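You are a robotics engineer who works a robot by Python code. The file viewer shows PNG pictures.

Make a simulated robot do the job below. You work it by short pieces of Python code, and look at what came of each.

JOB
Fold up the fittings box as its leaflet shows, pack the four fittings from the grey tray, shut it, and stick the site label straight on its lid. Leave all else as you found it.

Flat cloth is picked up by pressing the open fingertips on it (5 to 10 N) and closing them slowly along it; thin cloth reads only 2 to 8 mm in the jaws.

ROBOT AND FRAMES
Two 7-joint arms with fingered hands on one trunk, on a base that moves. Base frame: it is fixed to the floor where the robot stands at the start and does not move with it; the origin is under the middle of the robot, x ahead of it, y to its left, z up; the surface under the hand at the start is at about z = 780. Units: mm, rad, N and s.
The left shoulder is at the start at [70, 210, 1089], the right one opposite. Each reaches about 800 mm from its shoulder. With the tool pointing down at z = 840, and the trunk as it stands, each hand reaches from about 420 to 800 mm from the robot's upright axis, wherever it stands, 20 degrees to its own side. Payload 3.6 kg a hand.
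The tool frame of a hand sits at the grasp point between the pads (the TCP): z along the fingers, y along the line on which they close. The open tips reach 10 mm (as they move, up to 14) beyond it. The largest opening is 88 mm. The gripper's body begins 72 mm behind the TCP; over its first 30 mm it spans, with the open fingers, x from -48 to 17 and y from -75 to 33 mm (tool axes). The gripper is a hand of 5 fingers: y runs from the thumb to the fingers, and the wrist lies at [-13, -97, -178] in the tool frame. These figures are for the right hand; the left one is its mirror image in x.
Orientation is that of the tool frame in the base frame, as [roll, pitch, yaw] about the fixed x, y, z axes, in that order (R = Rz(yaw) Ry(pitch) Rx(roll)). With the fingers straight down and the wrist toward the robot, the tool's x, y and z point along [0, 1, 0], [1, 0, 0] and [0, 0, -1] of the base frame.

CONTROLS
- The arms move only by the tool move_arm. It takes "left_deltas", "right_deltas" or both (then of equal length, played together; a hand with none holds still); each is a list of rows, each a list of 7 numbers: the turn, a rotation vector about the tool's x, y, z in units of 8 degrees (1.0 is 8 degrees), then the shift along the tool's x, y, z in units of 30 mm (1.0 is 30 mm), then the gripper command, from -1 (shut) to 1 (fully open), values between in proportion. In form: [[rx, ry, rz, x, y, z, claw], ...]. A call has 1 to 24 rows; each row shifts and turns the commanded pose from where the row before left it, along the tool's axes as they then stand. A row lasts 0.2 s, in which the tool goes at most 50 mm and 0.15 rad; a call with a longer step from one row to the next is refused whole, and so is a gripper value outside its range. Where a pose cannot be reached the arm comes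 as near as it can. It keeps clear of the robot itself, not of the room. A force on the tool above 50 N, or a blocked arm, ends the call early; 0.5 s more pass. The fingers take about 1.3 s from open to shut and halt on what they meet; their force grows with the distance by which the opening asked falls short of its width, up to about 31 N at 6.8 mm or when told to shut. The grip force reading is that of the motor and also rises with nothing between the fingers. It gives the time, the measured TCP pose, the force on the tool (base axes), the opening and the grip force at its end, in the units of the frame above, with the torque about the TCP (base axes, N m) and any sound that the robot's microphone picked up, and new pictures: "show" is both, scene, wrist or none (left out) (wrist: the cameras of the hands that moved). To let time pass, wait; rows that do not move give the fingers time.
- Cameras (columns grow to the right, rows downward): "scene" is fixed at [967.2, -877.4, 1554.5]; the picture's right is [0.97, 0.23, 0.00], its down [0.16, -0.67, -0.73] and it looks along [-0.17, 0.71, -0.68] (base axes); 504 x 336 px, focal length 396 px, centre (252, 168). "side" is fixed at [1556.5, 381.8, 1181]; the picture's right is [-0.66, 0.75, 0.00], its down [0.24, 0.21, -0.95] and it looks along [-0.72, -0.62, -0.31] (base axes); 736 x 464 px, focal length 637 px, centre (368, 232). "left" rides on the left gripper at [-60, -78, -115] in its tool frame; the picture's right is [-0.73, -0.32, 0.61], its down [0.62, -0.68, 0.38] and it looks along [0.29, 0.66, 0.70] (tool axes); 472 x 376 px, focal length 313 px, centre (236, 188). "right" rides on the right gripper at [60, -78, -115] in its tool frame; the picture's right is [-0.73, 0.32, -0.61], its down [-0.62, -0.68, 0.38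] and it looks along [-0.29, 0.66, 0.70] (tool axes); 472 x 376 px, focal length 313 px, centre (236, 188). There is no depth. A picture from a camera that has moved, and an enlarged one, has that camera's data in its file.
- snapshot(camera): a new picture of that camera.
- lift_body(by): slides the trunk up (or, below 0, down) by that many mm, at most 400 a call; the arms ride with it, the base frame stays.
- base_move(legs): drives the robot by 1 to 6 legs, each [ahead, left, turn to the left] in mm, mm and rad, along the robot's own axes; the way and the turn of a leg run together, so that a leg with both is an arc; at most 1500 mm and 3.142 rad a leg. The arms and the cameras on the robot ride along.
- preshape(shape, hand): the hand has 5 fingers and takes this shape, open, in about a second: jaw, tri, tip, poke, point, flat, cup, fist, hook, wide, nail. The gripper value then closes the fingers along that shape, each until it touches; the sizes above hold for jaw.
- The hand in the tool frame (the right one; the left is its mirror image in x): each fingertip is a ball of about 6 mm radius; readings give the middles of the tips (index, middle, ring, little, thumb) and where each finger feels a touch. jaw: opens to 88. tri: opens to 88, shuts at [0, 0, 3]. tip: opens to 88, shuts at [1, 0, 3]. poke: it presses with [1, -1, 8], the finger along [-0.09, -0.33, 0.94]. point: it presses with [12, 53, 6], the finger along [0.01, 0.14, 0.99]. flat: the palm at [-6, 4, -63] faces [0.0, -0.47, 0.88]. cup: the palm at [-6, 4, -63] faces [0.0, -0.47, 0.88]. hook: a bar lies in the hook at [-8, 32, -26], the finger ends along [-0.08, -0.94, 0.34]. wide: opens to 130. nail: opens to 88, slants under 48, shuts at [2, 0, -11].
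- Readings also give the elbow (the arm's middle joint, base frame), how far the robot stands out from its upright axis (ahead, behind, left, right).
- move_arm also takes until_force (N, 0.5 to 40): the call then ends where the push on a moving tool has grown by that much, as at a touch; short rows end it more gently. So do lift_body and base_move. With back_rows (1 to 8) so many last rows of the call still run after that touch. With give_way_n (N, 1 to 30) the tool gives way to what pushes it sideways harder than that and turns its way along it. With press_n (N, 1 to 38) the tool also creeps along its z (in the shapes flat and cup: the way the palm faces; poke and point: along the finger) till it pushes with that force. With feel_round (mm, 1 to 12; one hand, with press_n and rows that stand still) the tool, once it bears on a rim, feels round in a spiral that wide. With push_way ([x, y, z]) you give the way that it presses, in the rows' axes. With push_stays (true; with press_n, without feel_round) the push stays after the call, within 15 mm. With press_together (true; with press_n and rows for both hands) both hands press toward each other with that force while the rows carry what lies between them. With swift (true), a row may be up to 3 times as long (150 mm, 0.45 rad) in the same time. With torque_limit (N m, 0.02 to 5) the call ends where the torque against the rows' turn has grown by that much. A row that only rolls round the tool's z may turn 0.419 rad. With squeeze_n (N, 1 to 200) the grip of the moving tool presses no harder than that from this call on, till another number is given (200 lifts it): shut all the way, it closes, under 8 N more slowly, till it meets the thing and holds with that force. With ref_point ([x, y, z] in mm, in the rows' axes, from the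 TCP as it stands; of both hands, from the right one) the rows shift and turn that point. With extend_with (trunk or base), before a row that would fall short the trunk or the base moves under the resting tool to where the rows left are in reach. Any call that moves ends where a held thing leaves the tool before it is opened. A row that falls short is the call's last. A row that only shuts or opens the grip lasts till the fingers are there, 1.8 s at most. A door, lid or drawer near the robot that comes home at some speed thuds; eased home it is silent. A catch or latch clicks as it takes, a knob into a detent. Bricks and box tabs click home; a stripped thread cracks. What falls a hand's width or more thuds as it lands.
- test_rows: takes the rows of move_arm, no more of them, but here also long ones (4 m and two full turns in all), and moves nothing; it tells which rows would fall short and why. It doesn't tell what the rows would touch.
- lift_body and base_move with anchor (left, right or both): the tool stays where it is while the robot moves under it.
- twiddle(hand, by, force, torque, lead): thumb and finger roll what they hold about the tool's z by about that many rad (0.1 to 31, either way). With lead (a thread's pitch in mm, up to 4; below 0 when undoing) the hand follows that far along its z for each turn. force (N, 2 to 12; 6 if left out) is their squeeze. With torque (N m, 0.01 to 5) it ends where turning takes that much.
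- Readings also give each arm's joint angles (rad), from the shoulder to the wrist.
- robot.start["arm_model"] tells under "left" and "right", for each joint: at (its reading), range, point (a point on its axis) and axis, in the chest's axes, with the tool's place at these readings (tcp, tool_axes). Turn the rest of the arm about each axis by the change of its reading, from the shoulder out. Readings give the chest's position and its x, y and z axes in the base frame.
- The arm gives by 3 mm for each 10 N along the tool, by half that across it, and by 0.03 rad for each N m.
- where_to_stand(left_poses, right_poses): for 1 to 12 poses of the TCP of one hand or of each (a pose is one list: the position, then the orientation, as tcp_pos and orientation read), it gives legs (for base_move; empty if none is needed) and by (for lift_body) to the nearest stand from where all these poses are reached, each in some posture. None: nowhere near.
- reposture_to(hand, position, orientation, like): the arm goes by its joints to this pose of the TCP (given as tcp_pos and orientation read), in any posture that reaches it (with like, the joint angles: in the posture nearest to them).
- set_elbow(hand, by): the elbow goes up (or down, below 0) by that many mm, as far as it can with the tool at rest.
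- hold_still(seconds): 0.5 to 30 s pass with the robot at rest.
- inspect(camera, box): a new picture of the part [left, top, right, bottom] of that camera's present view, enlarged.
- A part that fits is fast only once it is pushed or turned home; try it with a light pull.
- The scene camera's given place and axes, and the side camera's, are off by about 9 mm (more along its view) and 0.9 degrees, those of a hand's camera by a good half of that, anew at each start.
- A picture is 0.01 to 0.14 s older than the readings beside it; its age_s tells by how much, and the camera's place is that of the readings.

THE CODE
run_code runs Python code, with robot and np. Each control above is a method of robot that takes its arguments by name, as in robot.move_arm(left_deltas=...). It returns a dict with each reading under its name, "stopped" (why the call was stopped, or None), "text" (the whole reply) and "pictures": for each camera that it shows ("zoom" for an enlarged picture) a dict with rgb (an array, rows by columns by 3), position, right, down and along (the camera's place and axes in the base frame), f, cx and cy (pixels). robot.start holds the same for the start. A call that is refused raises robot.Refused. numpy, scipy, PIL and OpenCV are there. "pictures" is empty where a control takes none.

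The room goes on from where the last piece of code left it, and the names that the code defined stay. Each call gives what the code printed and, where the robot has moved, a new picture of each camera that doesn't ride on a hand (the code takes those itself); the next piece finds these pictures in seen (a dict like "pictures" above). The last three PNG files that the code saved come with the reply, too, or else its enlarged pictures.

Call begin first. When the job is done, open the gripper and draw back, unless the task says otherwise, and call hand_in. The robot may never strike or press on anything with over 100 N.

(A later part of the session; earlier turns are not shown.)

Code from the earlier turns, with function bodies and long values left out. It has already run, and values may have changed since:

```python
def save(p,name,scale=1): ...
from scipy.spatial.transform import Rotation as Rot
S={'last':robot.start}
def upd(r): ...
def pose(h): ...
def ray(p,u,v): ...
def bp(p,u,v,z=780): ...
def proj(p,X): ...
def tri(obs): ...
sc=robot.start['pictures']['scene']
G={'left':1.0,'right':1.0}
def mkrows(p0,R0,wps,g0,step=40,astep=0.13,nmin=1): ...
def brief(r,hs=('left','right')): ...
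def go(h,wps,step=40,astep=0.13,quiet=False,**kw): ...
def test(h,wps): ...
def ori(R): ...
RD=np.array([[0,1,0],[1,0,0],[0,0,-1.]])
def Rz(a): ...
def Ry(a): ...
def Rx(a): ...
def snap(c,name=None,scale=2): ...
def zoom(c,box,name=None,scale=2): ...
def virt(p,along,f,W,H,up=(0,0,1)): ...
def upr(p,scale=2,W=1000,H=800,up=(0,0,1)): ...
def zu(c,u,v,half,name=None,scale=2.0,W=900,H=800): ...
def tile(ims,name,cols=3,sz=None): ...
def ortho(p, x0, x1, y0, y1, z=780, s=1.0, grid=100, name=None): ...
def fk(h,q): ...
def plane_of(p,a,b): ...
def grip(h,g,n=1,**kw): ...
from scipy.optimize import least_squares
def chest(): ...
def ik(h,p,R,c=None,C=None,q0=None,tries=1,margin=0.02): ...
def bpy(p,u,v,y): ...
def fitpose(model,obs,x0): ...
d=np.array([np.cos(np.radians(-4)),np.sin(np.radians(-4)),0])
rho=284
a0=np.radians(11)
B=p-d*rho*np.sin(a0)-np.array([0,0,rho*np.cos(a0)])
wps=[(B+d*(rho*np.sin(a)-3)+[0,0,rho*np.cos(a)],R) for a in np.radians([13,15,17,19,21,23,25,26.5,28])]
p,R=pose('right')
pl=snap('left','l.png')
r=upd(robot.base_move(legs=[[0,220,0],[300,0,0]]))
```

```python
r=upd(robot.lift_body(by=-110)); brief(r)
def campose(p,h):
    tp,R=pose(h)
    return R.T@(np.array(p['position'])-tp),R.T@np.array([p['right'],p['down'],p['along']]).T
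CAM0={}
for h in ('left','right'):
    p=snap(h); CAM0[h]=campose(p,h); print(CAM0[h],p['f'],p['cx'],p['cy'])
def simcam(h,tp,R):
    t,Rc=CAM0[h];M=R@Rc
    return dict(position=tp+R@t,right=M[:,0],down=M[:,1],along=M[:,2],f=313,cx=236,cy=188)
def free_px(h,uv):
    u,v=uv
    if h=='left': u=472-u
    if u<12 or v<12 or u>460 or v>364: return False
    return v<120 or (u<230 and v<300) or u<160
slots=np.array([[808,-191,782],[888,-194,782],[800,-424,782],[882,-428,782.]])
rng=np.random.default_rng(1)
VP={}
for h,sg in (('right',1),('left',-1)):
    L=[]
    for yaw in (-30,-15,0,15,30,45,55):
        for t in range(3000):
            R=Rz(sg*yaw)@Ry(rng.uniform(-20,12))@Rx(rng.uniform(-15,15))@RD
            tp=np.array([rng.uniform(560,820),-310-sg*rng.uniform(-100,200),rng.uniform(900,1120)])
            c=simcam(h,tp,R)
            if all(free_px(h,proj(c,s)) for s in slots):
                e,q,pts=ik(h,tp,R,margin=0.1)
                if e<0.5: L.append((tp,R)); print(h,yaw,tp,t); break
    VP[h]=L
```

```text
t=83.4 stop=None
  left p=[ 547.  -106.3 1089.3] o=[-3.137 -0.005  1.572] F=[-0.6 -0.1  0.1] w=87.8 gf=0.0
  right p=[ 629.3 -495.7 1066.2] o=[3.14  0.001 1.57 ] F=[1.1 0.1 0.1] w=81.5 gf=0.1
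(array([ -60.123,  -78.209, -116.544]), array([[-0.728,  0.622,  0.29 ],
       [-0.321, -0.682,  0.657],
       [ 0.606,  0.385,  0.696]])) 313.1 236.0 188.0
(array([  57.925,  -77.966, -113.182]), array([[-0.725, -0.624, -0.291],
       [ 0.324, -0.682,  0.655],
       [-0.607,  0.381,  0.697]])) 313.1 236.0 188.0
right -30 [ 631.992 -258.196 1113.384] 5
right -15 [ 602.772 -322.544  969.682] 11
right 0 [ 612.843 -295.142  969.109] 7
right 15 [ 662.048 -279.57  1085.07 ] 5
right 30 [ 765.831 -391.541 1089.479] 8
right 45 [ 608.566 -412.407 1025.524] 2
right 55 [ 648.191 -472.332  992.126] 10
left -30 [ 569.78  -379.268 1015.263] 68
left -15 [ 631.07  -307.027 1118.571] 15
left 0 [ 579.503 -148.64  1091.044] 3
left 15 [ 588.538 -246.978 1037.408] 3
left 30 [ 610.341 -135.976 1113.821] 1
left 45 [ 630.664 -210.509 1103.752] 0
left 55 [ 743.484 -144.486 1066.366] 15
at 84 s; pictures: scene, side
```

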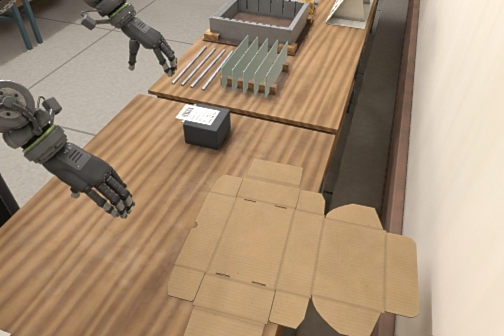

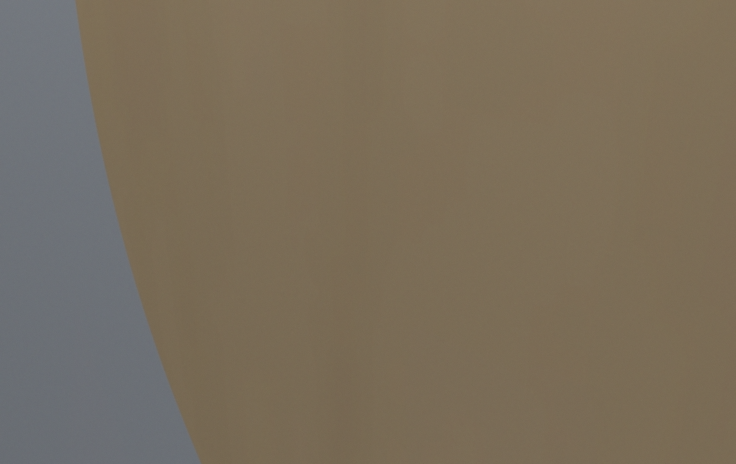

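```python
views=[]
go('left',[(np.array([560,40,1120]),RD)],quiet=True)
for tp,R in VP['right']:
    r=go('right',[(tp,R)],quiet=True); r=upd(robot.hold_still(seconds=0.5)); p=snap('right'); views.append(('right',p,pose('right')))
go('right',[(np.array([600,-590,1130]),RD)],quiet=True)
for tp,R in VP['left']:
    r=go('left',[(tp,R)],quiet=True); r=upd(robot.hold_still(seconds=0.5)); p=snap('left'); views.append(('left',p,pose('left')))
go('left',[(np.array([560,0,1120]),RD)],quiet=True)
tile([ortho(v[1],660,1060,-620,0,z=782,s=0.8,grid=0) for v in views]+[ortho(sc,660,1060,-620,0,z=782,s=0.8,grid=0)],'a.png',4)
```

```text
at 136 s; pictures: scene, side, a.png
```

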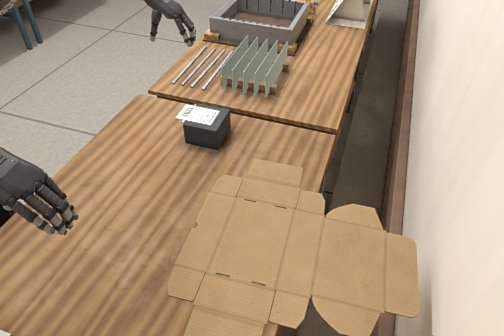

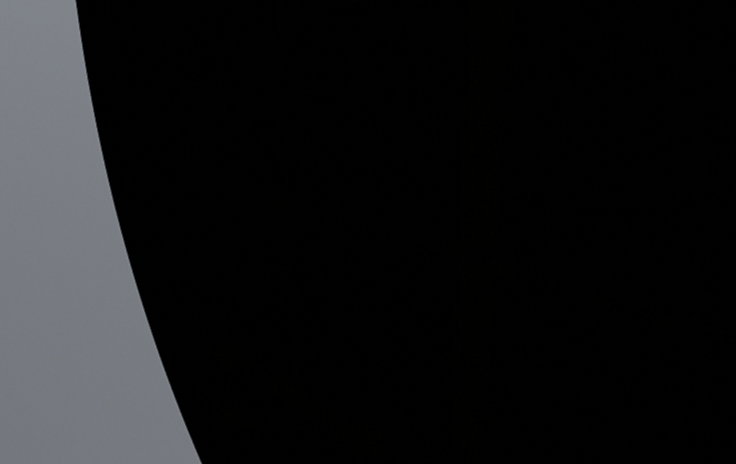

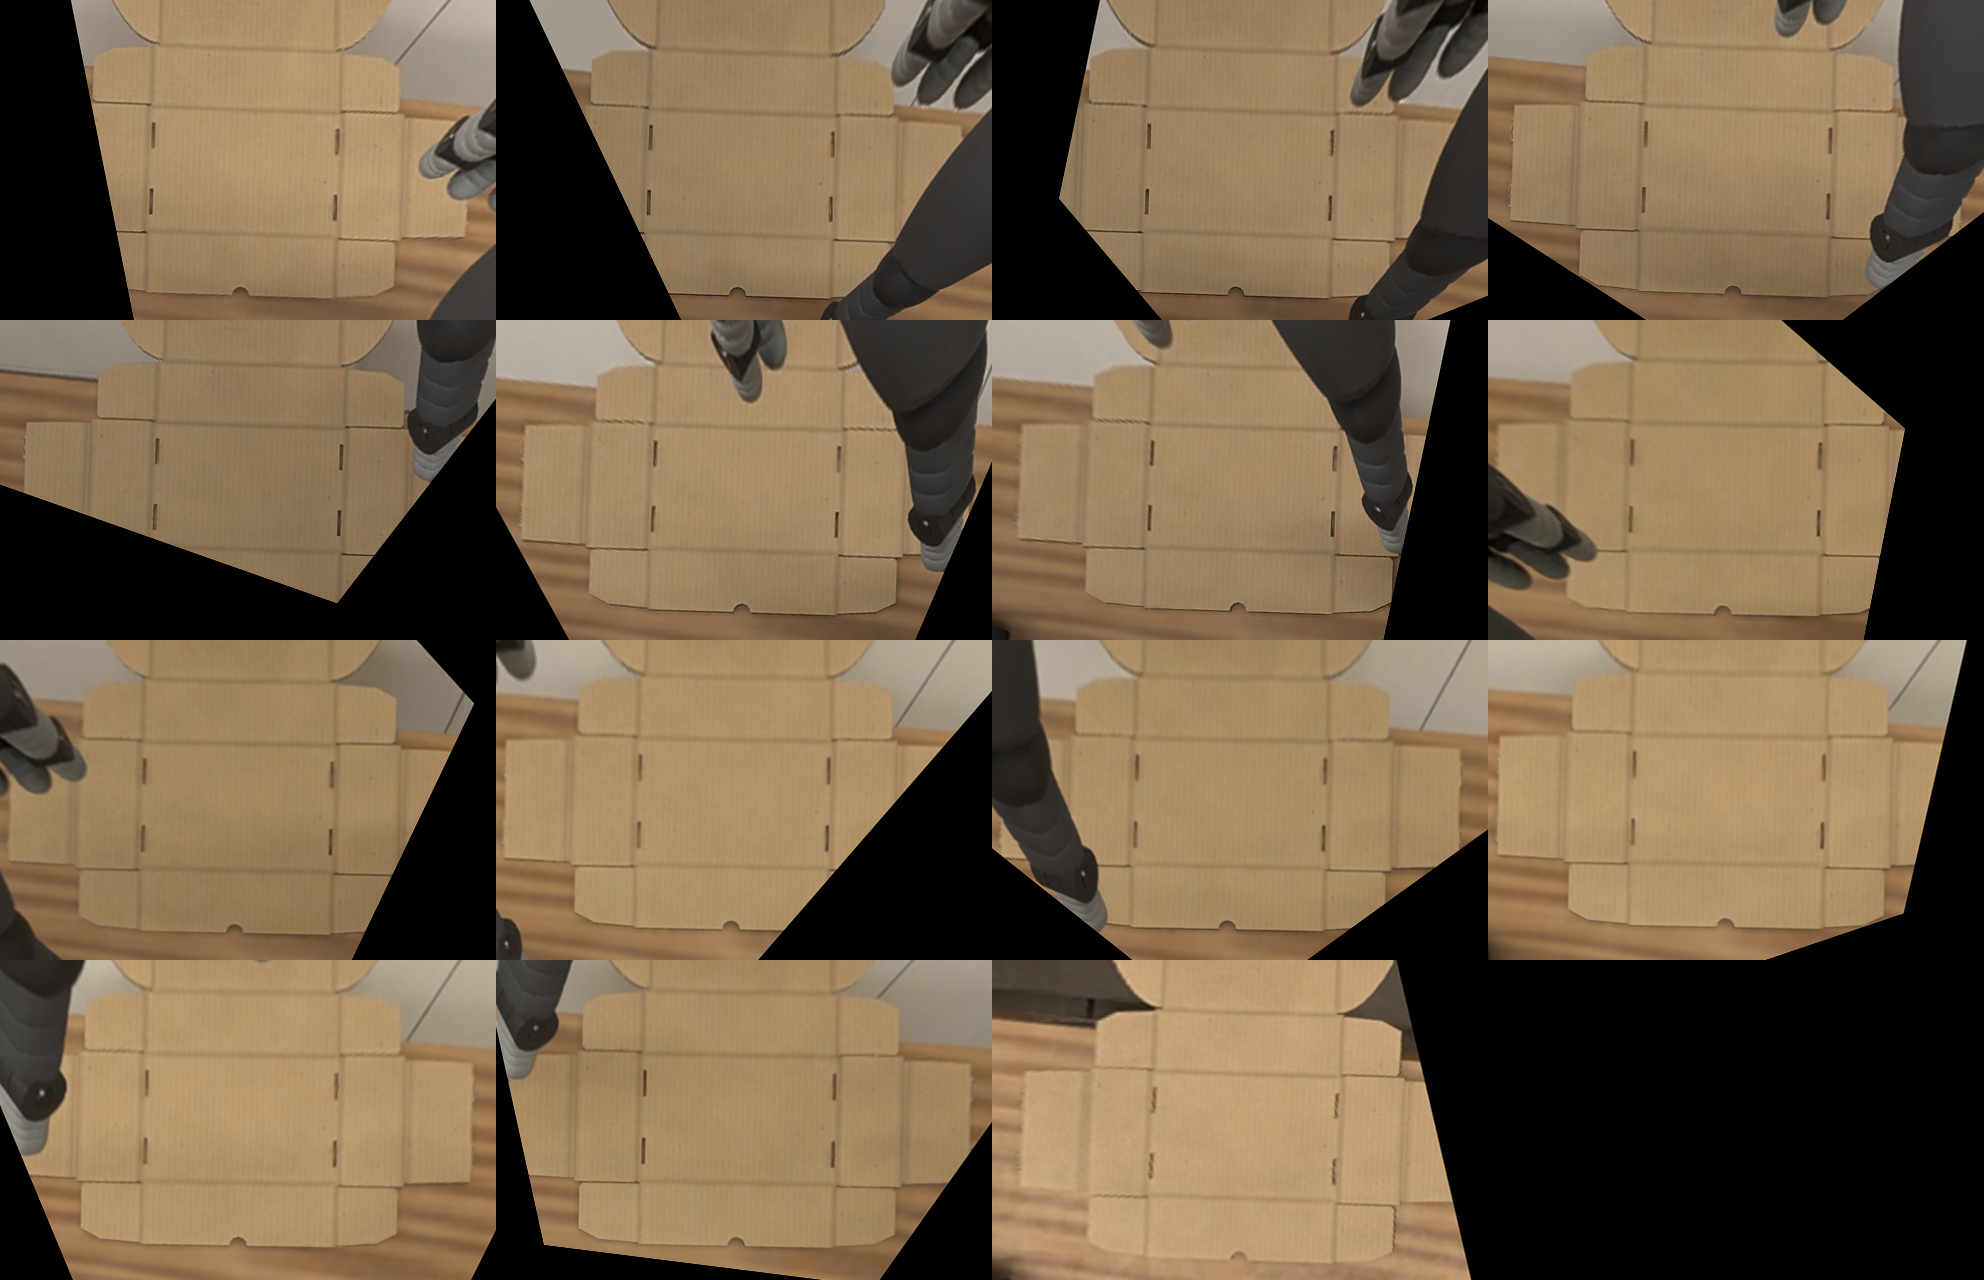

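```python
from scipy import ndimage as ndi
def find_slot(p,X,rad=22,s=3.0,z=782):
    x0,x1,y0,y1=X[0]-rad-20,X[0]+rad+20,X[1]-rad-6,X[1]+rad+6
    im=ortho(p,x0,x1,y0,y1,z=z,s=s,grid=0).astype(np.float32).mean(2)
    bg=ndi.median_filter(im,size=(1,45)); d=np.clip((bg-im)/np.maximum(bg,1),0,1)
    k=ndi.uniform_filter(d,size=(int(31*s),int(4*s))); v,u=np.unravel_index(np.argmax(k),k.shape)
    m=np.zeros_like(d);m[max(0,v-int(20*s)):v+int(20*s),max(0,u-int(4*s)):u+int(4*s)]=1
    w=m*np.clip(d-0.4*d[m>0].max(),0,0.25*d[m>0].max())
    vv,uu=ndi.center_of_mass(w)
    return proj(p,[x1-vv/s,y1-uu/s,z])
scz=zoom('scene',[190,180,320,300])
obs=[]
for i,(h,p,_) in enumerate(views):
    for k in range(4):
        X=slots[k]+([6,7,0] if h=='left' else [0,0,0])
        obs.append((i,h,p,k,find_slot(p,X,rad=12)))
for k in range(4): obs.append((-1,'scene',scz,k,find_slot(scz,slots[k]+[-6,-6,0],rad=12)))
def corr(p,o):
    M=np.array([p['right'],p['down'],p['along']]).T
    M2=M@Rot.from_rotvec(o[3:]).as_matrix()
    q=dict(p);q['position']=np.array(p['position'])+M@o[:3];q['right'],q['down'],q['along']=M2.T
    return q
nv=len(views)
def unpack(x): return dict(left=x[0:6],right=x[6:12],scene=x[12:18]),x[18:30].reshape(4,3),x[30:].reshape(nv,6)
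def fres(x):
    C,P,E=unpack(x);r=[]
    for i,h,p,k,uv in obs:
        o=C[h]+(E[i] if i>=0 else 0)
        r.append((proj(corr(p,o),P[k])-uv)*(313/p['f'])/0.3)
    r+= [C['left']/[4,4,4,.008,.008,.008],C['right']/[4,4,4,.008,.008,.008],C['scene']/[7,7,9,.012,.012,.012],(E/[1,1,1,.002,.002,.002]).ravel(),(P[:,2]-P[:,2].mean())/0.3,[(P[:,2].mean()-782)/3]]
    return np.concatenate(r)
x0=np.r_[np.zeros(18),slots.ravel(),np.zeros(nv*6)]
s=least_squares(fres,x0,x_scale='jac',loss='soft_l1')
CAL,SL,E=unpack(s.x);print(CAL,SL,np.abs(s.fun[:120]).mean(),np.abs(s.fun[:120]).max(),E.std(0))
J=s.jac;cov=np.linalg.inv(J.T@J);print(np.sqrt(np.diag(cov))[:30])
```

```text
{'left': array([ 9.913,  0.094,  0.288,  0.009, -0.004,  0.004]), 'right': array([-0.323, -6.262, -4.28 ,  0.001,  0.004, -0.003]), 'scene': array([ 2.413,  0.915, -8.467,  0.008,  0.012, -0.01 ])} [[ 816.229 -186.985  783.012]
 [ 900.117 -189.53   783.036]
 [ 807.249 -420.079  782.983]
 [ 892.633 -422.729  783.207]] 0.7092565611518379 8.653685954149847 [0.421 0.4   0.486 0.001 0.001 0.002]
[2.464 2.083 2.41  0.004 0.004 0.004 1.85  2.24  2.292 0.004 0.003 0.003 6.452 6.063 6.243 0.006 0.006 0.008 1.126 1.136 1.895 1.314 1.223 1.903 1.029 1.004
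 1.888 1.229 1.118 1.905]
at 138 s; pictures: 146_zoom.png
```

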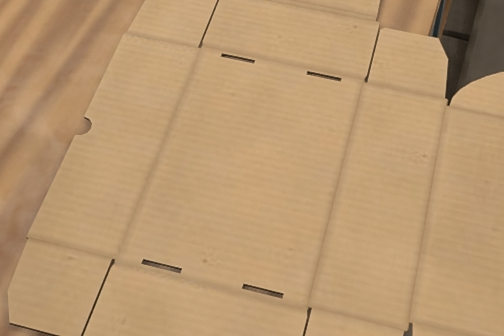

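```python
def snap(c,name=None,scale=2):
    p=corr(robot.snapshot(camera=c)['pictures'][c],CAL[c])
    if name: save(p,name,scale)
    return p
def zoom(c,box,name=None,scale=2):
    p=corr(robot.inspect(camera=c,box=[int(b) for b in box])['pictures']['zoom'],CAL[c])
    if name: save(p,name,scale)
    return p
def tolocal(p,c,yaw):
    q=dict(p);M=Rz(yaw).T
    q['position']=M@(np.array(p['position'])-np.array([c[0],c[1],0]))
    for k in ('right','down','along'): q[k]=M@np.array(p[k])
    return q
bc=SL.mean(0);byaw=-1.95
za=zoom('scene',[160,150,330,336]); zb=zoom('scene',[280,190,430,336])
ortho(tolocal(corr(views[5][1],CAL['right']),bc,byaw),-180,400,-20,300,z=783,s=2.2,grid=20,name='a.png')
ortho(tolocal(za,bc,byaw),-180,180,-300,300,z=783,s=2.2,grid=20,name='b.png')
ortho(tolocal(zb,bc,byaw),60,400,-210,210,z=783,s=2.5,grid=20,name='c.png');
```

```text
at 141 s; pictures: a.png, b.png, c.png
```

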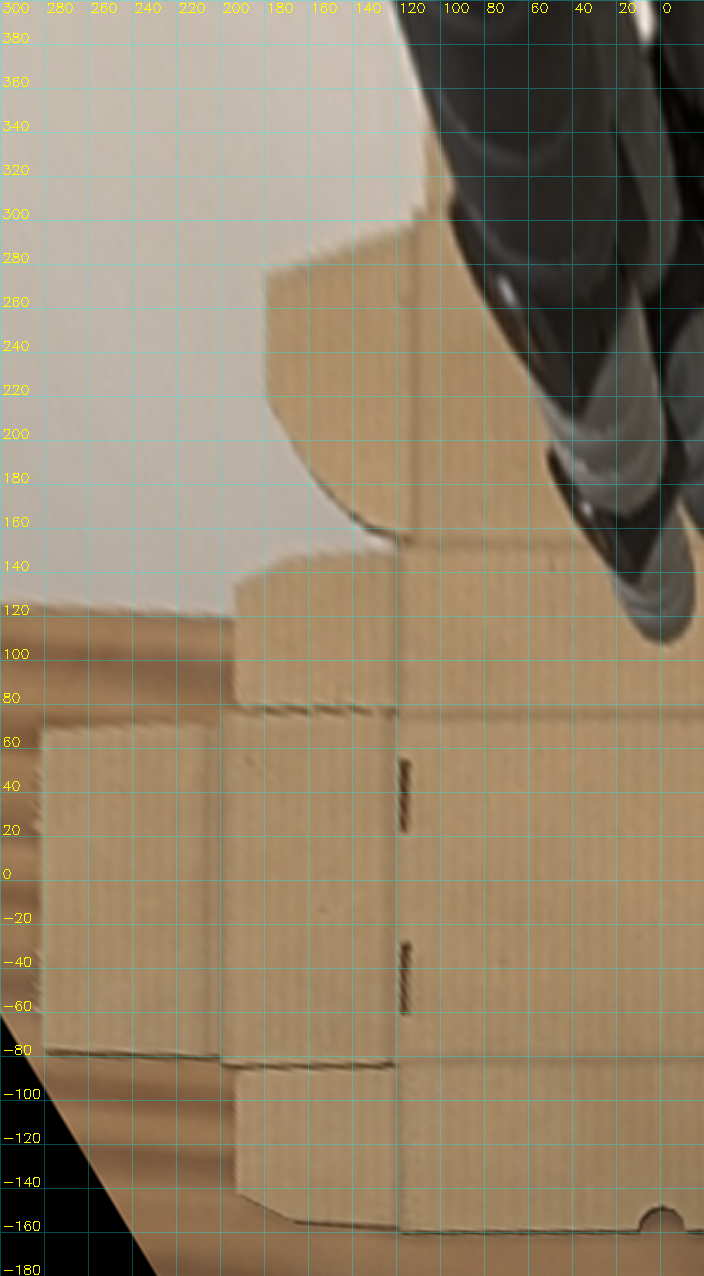

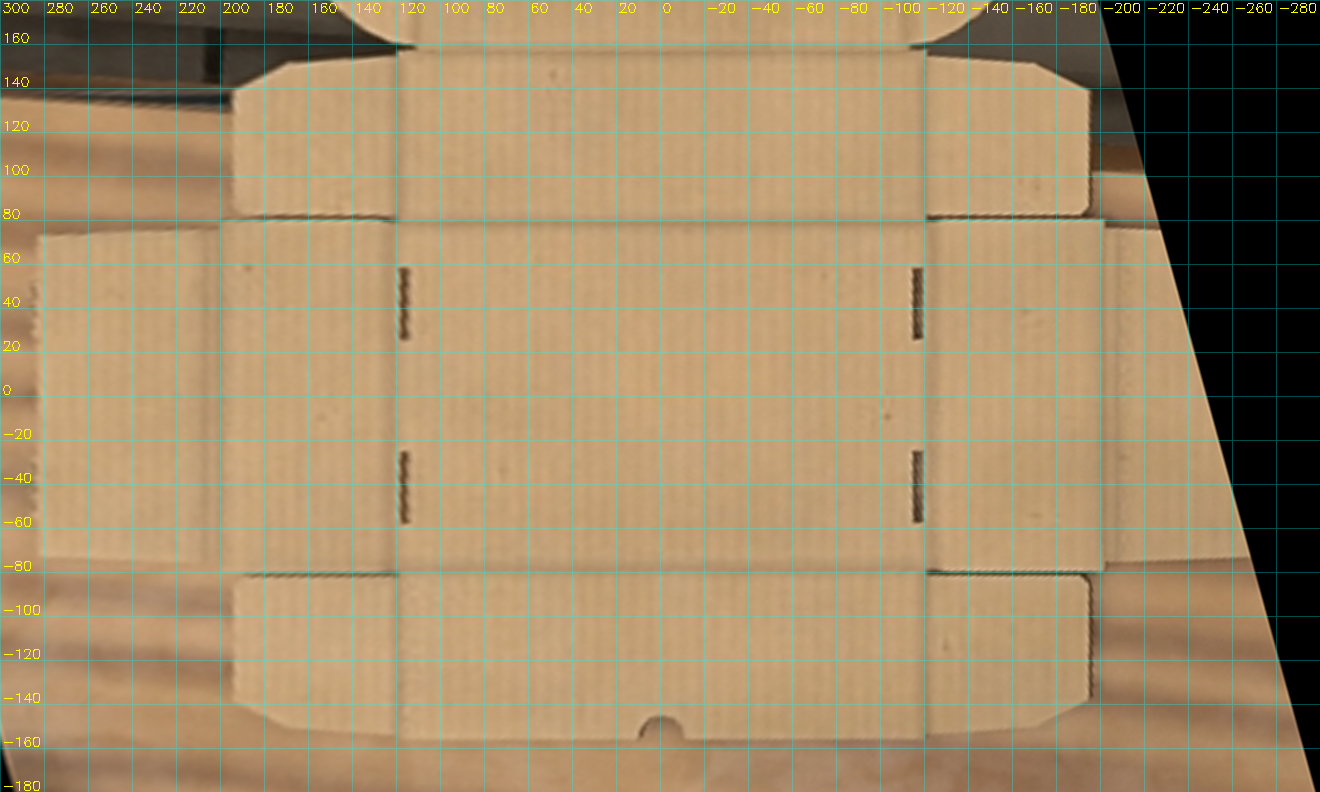

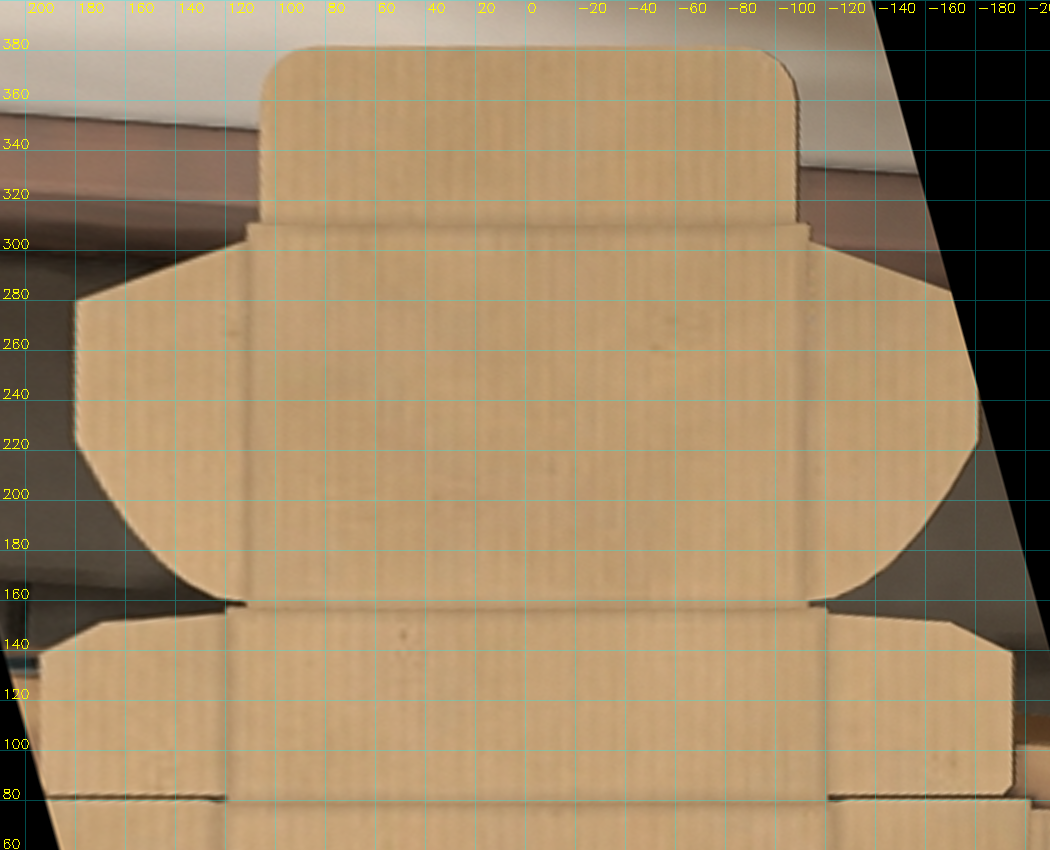

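```python
go('right',[(np.array([640,-440,1020]),RD,1)],quiet=True)
# left camera looks toward -y
best=None
tgt=np.array([620,-440,1080.])
for t in range(4000):
    R=Rz(rng.uniform(-80,-30))@Ry(rng.uniform(-50,-10))@Rx(rng.uniform(-20,20))@RD
    tp=np.array([rng.uniform(520,780),rng.uniform(-200,-120),rng.uniform(950,1120)])
    c=simcam('left',tp,R)
    pts=[tgt+[dx,0,dz] for dx in (-90,110) for dz in (-70,70)]
    if all(free_px('left',proj(c,s)) for s in pts):
        d=tgt-c['position'];sc_=-d[1]/np.linalg.norm(d)
        if best is None or sc_>best[0]:
            if ik('left',tp,R,margin=0.1)[0]<0.5: best=(sc_,tp,R)
print(best)
go('left',[(best[1],best[2])])
def toolview(p,h,xoff=0,s=2.2):
    tp,R=pose(h)
    # virtual frame: X=-tool z (up), Y=tool y (left), Z=normal
    M=np.array([-R[:,2],R[:,1],np.cross(-R[:,2],R[:,1])])
    q=dict(p);q['position']=M@(np.array(p['position'])-tp)
    for k in ('right','down','along'): q[k]=M@np.array(p[k])
    return ortho(q,-30,190,-130,110,z=xoff,s=s,grid=20)
ims=[]
for shp,g in [('jaw',1),('jaw',-1),('nail',0.1),('nail',-1),('point',1),('poke',1),('flat',1),('hook',1)]:
    if S['last']['right_shape']!=shp: upd(robot.preshape(shape=shp,hand='right'));G['right']=1
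    r=grip('right',g); r=upd(robot.hold_still(seconds=0.5)); print(shp,g,r['right_fingertips'])
    ims.append(toolview(snap('left'),'right'))
tile(ims,'a.png',4)
```

```text
(np.float64(0.987068557164708), array([ 646.006, -128.925,  998.539]), array([[ 0.992,  0.126, -0.01 ],
       [ 0.074, -0.644, -0.761],
       [-0.103,  0.754, -0.648]]))
t=149.9 stop=None
  left p=[ 646.5 -130.6 1000.6] o=[2.285 0.101 0.078] F=[ 0.2 -0.4  0.3] w=87.8 gf=0.1
  {"left joints allow a turn about the tool's z of": [0.175, -1.571]}
jaw 1 [[5.1, 50.3, 2.4], [-9.0, 50.3, 3.1], [-22.7, 49.5, -0.3], [-36.7, 46.7, -16.1], [0.1, -50.2, 0.6]]
jaw -1 [[5.2, -2.3, 2.4], [-10.2, 0.3, 3.2], [-22.6, 2.3, 0.1], [-36.5, 34.5, -10.2], [-1.5, 7.6, -4.0]]
nail 0.1 [[-0.3, 28.9, -11.3], [-6.9, -3.2, -40.5], [-21.6, -5.6, -46.8], [-31.7, -7.3, -52.4], [0.9, -31.6, -11.4]]
nail -1 [[4.3, 1.6, -11.8], [-5.9, -3.2, -45.1], [-20.8, -6.2, -51.2], [-30.1, -7.3, -54.1], [2.5, -5.7, -12.6]]
point 1 [[11.6, 53.2, 0.2], [-7.8, -6.2, -47.9], [-20.4, -8.2, -52.8], [-31.0, -8.8, -55.9], [14.5, 25.8, -23.5]]
poke 1 [[2.3, -0.6, 1.6], [-8.2, -2.7, -39.7], [-21.9, -5.5, -46.0], [-30.5, -6.8, -51.2], [4.8, -2.2, -33.8]]
flat 1 [[9.2, 81.7, -20.6], [-9.0, 88.9, -16.2], [-27.0, 82.3, -19.4], [-46.1, 64.6, -30.1], [33.9, 48.3, -40.4]]
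hook 1 [[7.0, 27.2, -13.4], [-9.0, 31.3, -7.9], [-23.2, 25.6, -12.7], [-38.5, 17.2, -25.2], [41.8, 41.0, -35.8]]
at 173 s; pictures: scene, side
```

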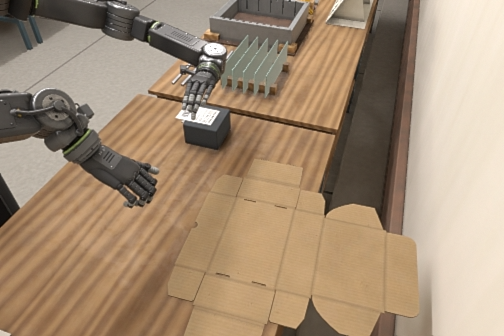

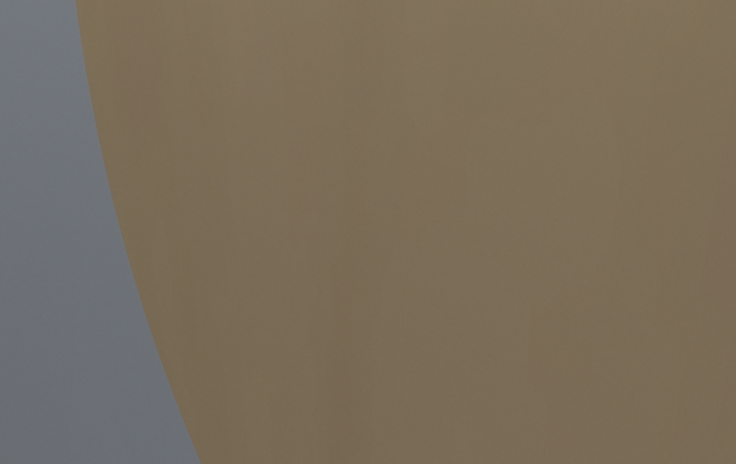

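View /workdir/runs/start0/a.png

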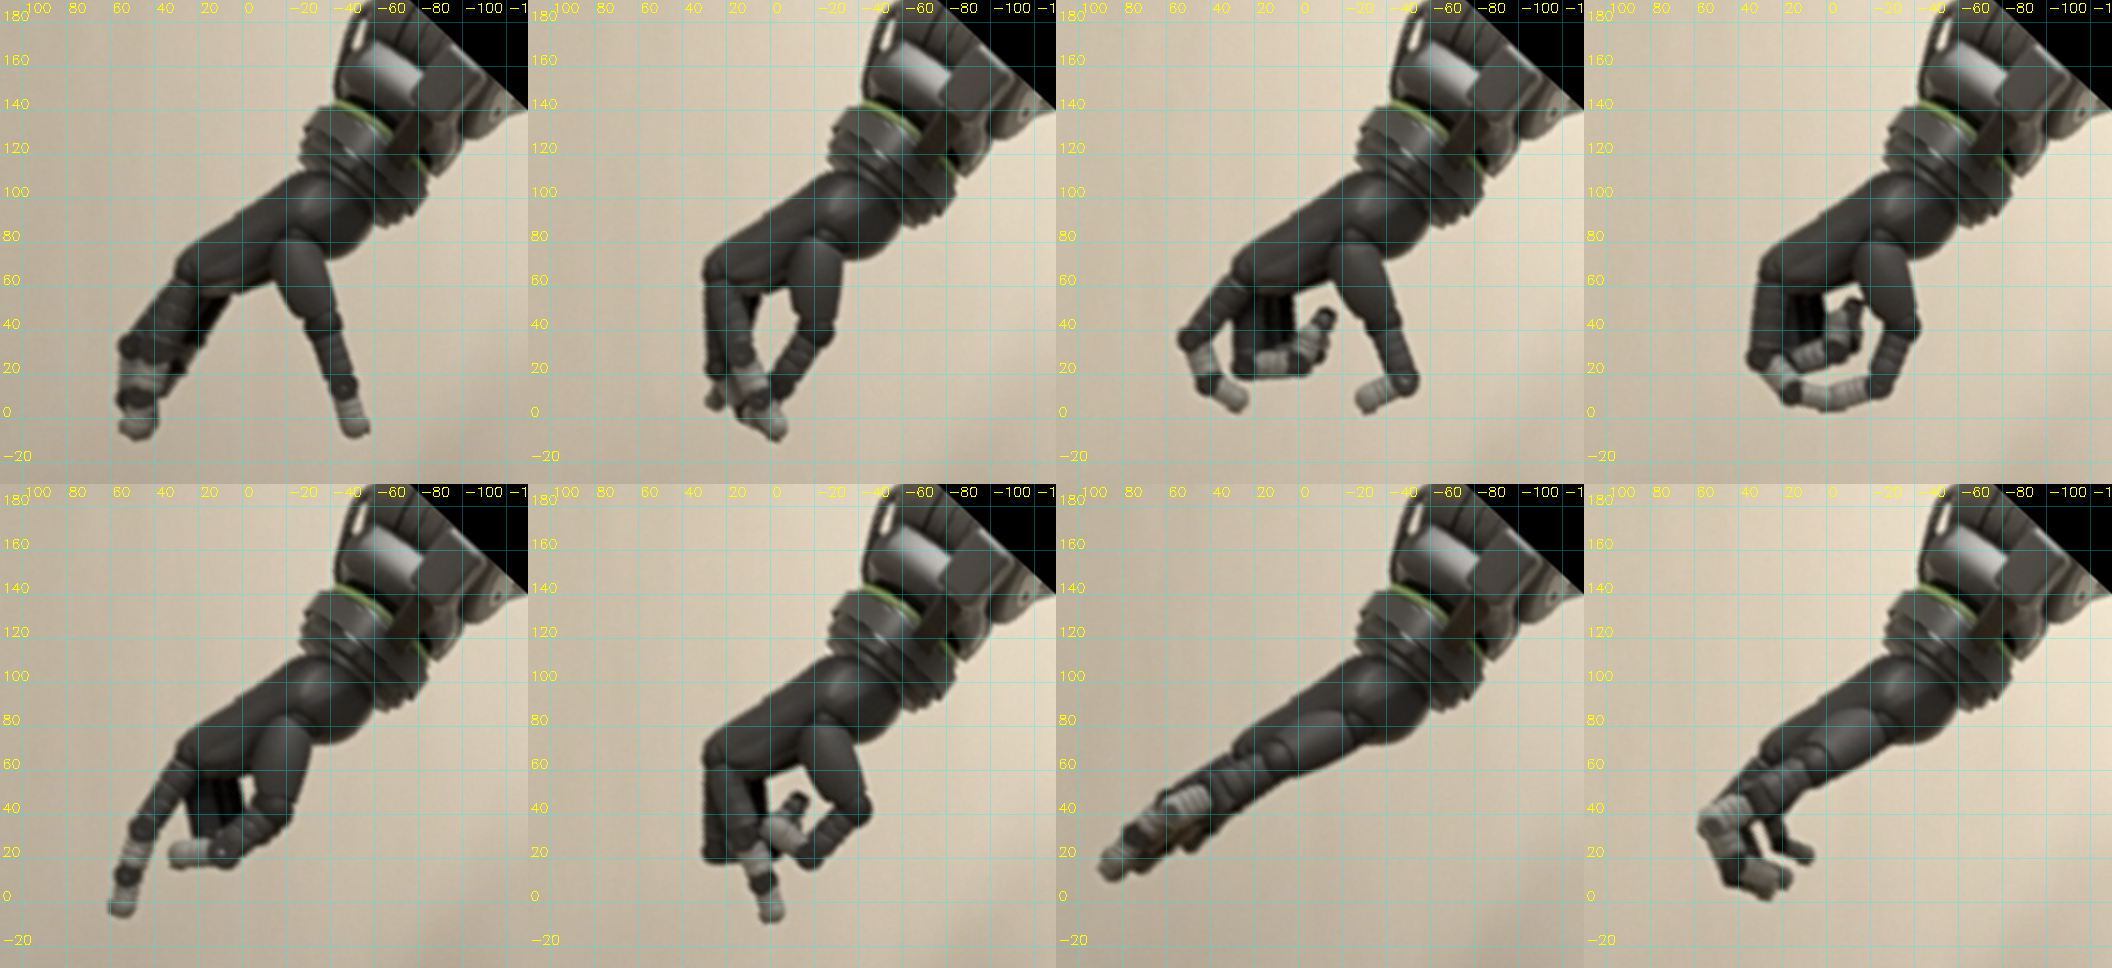

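```python
def shape(h,s):
    r=upd(robot.preshape(shape=s,hand=h));G[h]=1.0;return r
def tips(h):
    p,R=pose(h);return np.array(S['last'][h+'_fingertips'])@R.T+p
def still(t=0.5):
    return upd(robot.hold_still(seconds=t))
shape('right','jaw')
go('left',[(np.array([580,-30,1080]),RD)],quiet=True)
r=upd(robot.lift_body(by=-80)); print(r['chest position'],r['right_elbow'])
r=go('right',[(np.array([790,-310,900]),RD),(np.array([790,-310,808]),RD)])
r=go('right',[(np.array([790,-310,785]),RD)],step=2,until_force=3)
r=still(); brief(r,('right',)); print(tips('right'))
```

```text
[81.2, -290.9, 1153.6] [390.1, -683.2, 1218.4]
t=181.1 stop=None
  right p=[ 789.9 -308.6  807.9] o=[3.141 0.001 1.572] F=[ 0.2 -0.8  0.2] w=85.2 gf=0.1
  {"right joints allow a turn about the tool's z of": [0.175, -0.349]}
t=183.7 stop=stopped in row 11 (right hand): the force on the tool changed by as much as was asked; the commanded pose now lies on the row's line, as far along as the tool got
  right p=[ 791.5 -310.6  792.6] o=[3.137 0.    1.571] F=[-0.8  0.8  4.2] w=85.1 gf=0.0
  {'right_touch': [None, [-7.7, 51.9, 9.7], None, None, None], "right joints allow a turn about the tool's z of": [0.0, -0.175], 'stopped in row 11 (right hand)': "the force on the tool changed by as much as was asked; the commanded pose now lies on the row's line, as far along as the tool got"}
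t=184.2 stop=None
  right p=[ 791.1 -309.3  792. ] o=[3.136 0.002 1.572] F=[0.1 1.3 1.7] w=85.5 gf=0.1
  {'left_mean force': [0.04, 0.08, 0.16], 'right_mean force': [-0.89, 0.75, 2.76], 'right_touch': [None, [-8.3, 52.1, 9.5], None, None, None]}
[[ 840.505 -305.044  790.268]
 [ 841.434 -319.447  788.202]
 [ 842.431 -331.639  791.432]
 [ 839.052 -345.609  808.641]
 [ 741.312 -309.764  789.822]]
at 184 s; pictures: scene, side
```

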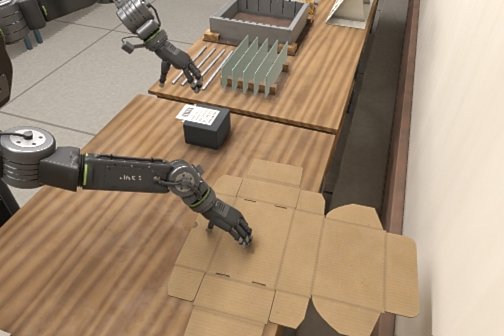

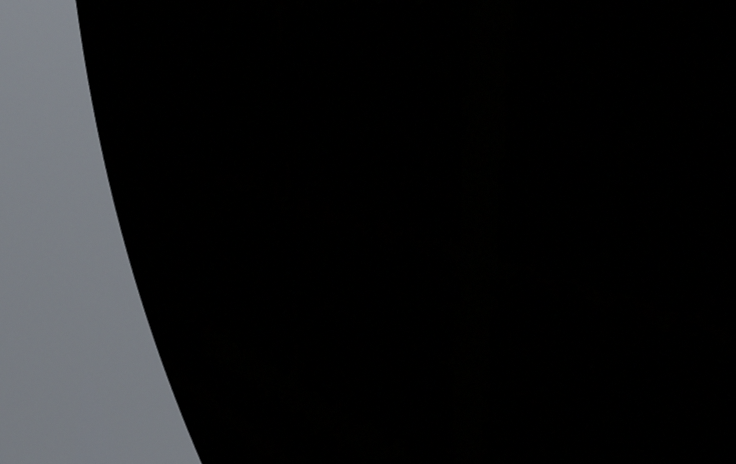

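```python
p,R=pose('right')
R1=Ry(-1.0)@RD
r=go('right',[(p,R1,None,3),(p+[-100,0,0],R1)],step=10,press_n=5)
z=zoom('scene',[60,100,420,336],'z.png')
```

```text
t=187.4 stop=None
  right p=[ 689.  -311.2  790.5] o=[ 3.118 -0.002  1.571] F=[3.2 0.  6.7] w=79.9 gf=0.1
  {'right_touch': [None, [-8.6, 55.0, 8.5], None, None, None], "right joints allow a turn about the tool's z of": [1.222, -0.698]}
at 188 s; pictures: scene, side, z.png
```

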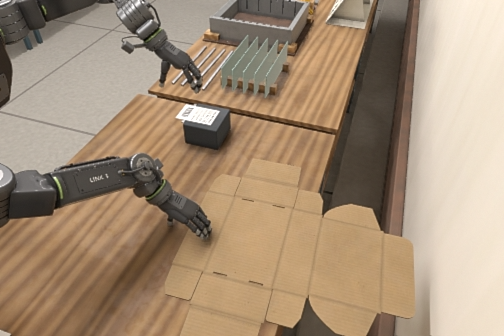

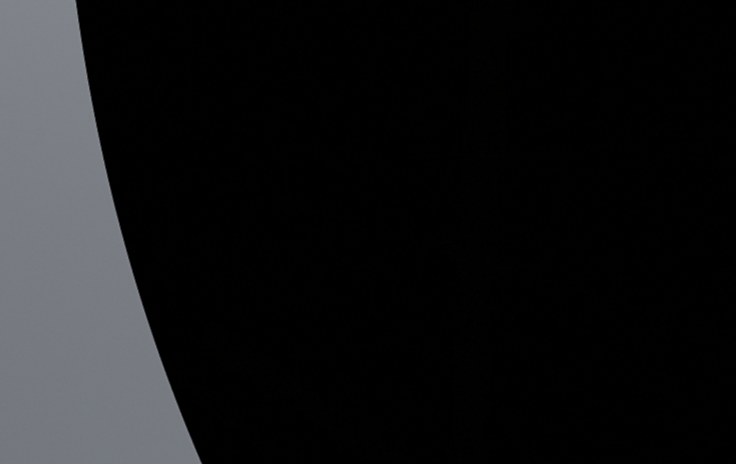

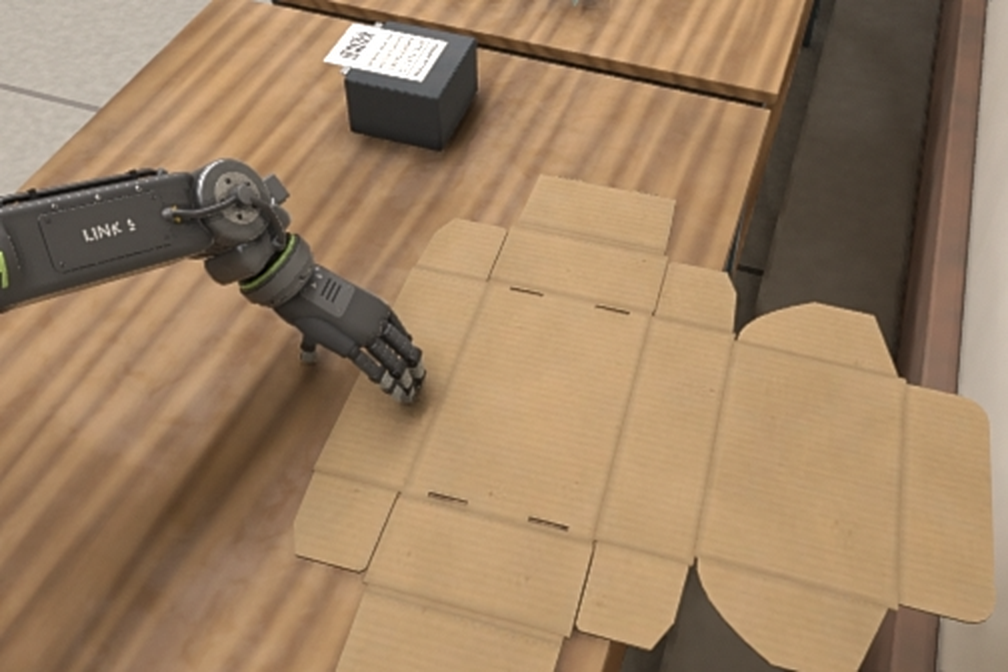

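```python
p,R=pose('right')
go('right',[(p+[0,0,40],RD)],quiet=True)
shape('right','flat')
Rf=Ry(-8)@RD
def tcp_for(tip_local,tip_world,R): return np.array(tip_world,float)-R@np.array(tip_local,float)
FT=np.array([-9,89,-16.])
go('right',[(tcp_for(FT,[850,-305,830],Rf),Rf),(tcp_for(FT,[850,-305,797],Rf),Rf)],quiet=True)
r=go('right',[(tcp_for(FT,[850,-305,780],Rf),Rf)],step=2,until_force=2)
print(tips('right'))
p,R=pose('right')
r=go('right',[(p+[-60,0,0],R)],step=6,press_n=3)
z=zoom('scene',[60,100,420,336],'z.png')
```

```text
t=196.3 stop=stopped in row 10 (right hand): the force on the tool changed by as much as was asked; the commanded pose now lies on the row's line, as far along as the tool got
  right p=[ 764.1 -294.9  758.6] o=[ 2.995 -0.001  1.565] F=[0.8 0.5 1.3] w=0.0 gf=0.1
  {'right_touch': [None, [-9.4, 88.5, -11.9], None, None, None], "right joints allow a turn about the tool's z of": [0.349, -0.349], 'stopped in row 10 (right hand)': "the force on the tool changed by as much as was asked; the commanded pose now lies on the row's line, as far along as the tool got"}
[[ 840.474 -285.175  790.803]
 [ 851.102 -304.735  789.236]
 [ 841.828 -322.084  791.099]
 [ 821.505 -340.973  797.9  ]
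 [ 805.222 -261.383  803.897]]
t=198.9 stop=None
  right p=[ 704.3 -296.3  760.6] o=[ 2.997 -0.001  1.565] F=[ 1.  -0.4  0.9] w=80.7 gf=0.1
  {'right_touch': [None, [-8.5, 87.9, -10.0], None, None, None], "right joints allow a turn about the tool's z of": [1.047, -0.698]}
at 199 s; pictures: scene, side, z.png
```

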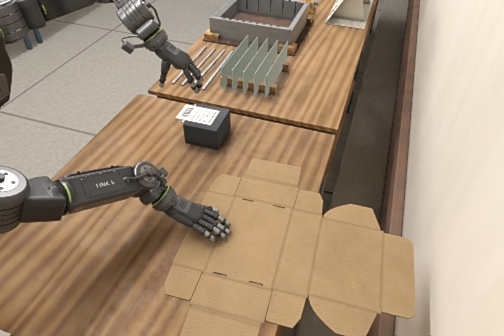

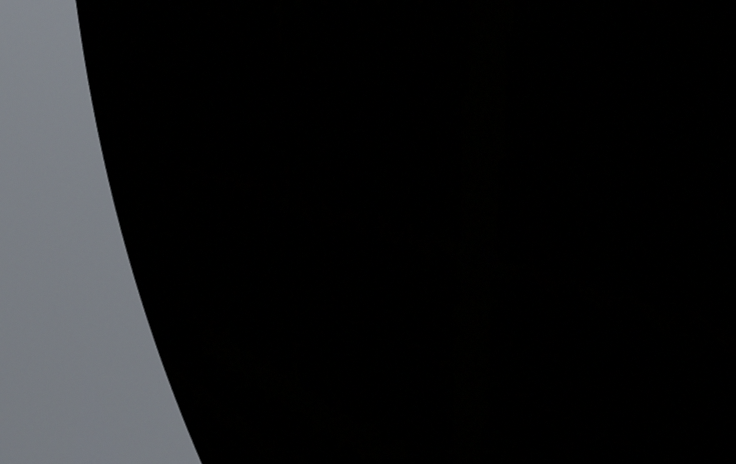

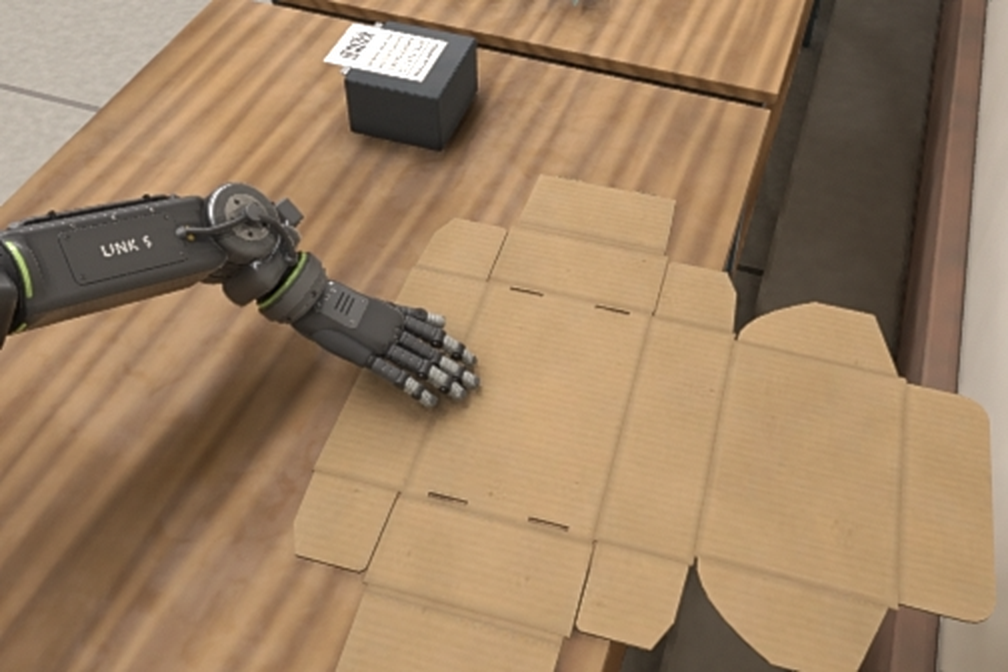

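```python
def go2(wl,wr,step=40,astep=0.13,quiet=False,**kw):
    # waypoint lists of equal length, played together
    P={h:pose(h) for h in ('left','right')};rows={'left':[],'right':[]}
    for a,b in zip(wl,wr):
        n=1
        for h,w in (('left',a),('right',b)):
            n=max(n,len(mkrows(P[h][0],P[h][1],[w],G[h],step,astep)[0]))
        for h,w in (('left',a),('right',b)):
            g=w[2] if len(w)>2 and w[2] is not None else (rows[h][-1][6] if rows[h] else G[h])
            rr,_=mkrows(P[h][0],P[h][1],[(w[0],w[1],g,n)],g,step,astep); rows[h]+=rr
            P[h]=(np.array(w[0],float),w[1] if w[1] is not None else P[h][1])
    for i in range(0,len(rows['left']),24):
        r=upd(robot.move_arm(left_deltas=rows['left'][i:i+24],right_deltas=rows['right'][i:i+24],**kw))
        for h in rows: G[h]=rows[h][i:i+24][-1][6]
        if r['stopped']: break
    if not quiet or r['stopped']: brief(r)
    return r
def brief(r,hs=('left','right')):
    s='t=%.1f stop=%s'%(r['t'],(r['stopped'] or '-')[:110])
    for h in hs:
        s+='\n  %s p=%s o=%s F=%s w=%.1f gf=%.1f'%(h,np.array(r[h+'_tcp_pos']),np.array(r[h+'_orientation']),np.array(r.get(h+'_mean force',r[h+'_force'])),r[h+'_grip_width'],r[h+'_gripper_force'])
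        if h+'_touch' in r: s+=' touch=%s'%(r[h+'_touch'],)
    known=set(robot.start.keys())
    ex={k:v for k,v in r.items() if k not in known and not any(w in k for w in ('_touch','mean force','joints allow','stopped in row'))}
    if ex: s+='\n  '+str(ex)
    print(s)
def mir(h,v):
    v=np.array(v,float).copy()
    if h=='left': v[0]=-v[0]
    return v
PT=np.array([11.6,53.2,0.2])
def at(h,tl,w,R): return (np.array(w,float)-R@mir(h,tl),R)
p,R=pose('right')
go('right',[(p+[-20,-60,100],RD)],quiet=True)
shape('right','point');shape('left','point')
go2([at('left',PT,[760,-67,930],RD)],[at('right',PT,[760,-547,900],RD)],quiet=True)
r=upd(robot.base_move(legs=[[90,0,0]])); print(r['stopped'],r['robot x, y, heading'],r['t'])
go2([at('left',PT,[942,-67,810],RD)],[at('right',PT,[928,-547,810],RD)])
print(tips('left')[0],tips('right')[0],S['last']['right_elbow'])
z=zoom('scene',[200,100,400,336],'z.png'); snap('right','r.png'); snap('left','l.png');
```

```text
None [167.0, -292.9, 0.001] 206.7
t=208.1 stop=-
  left p=[888.3 -56.1 813.6] o=[-3.142  0.002  1.569] F=[0.5 0.5 0.1] w=80.6 gf=0.1
  right p=[ 874.2 -559.5  810.6] o=[-3.14  -0.001  1.567] F=[-0.8 -1.2  0. ] w=0.0 gf=0.1
[940.98  -67.195 813.243] [ 926.945 -547.7    810.528] [505.0, -638.3, 1088.0]
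at 208 s; pictures: scene, side, z.png, r.png, l.png
```

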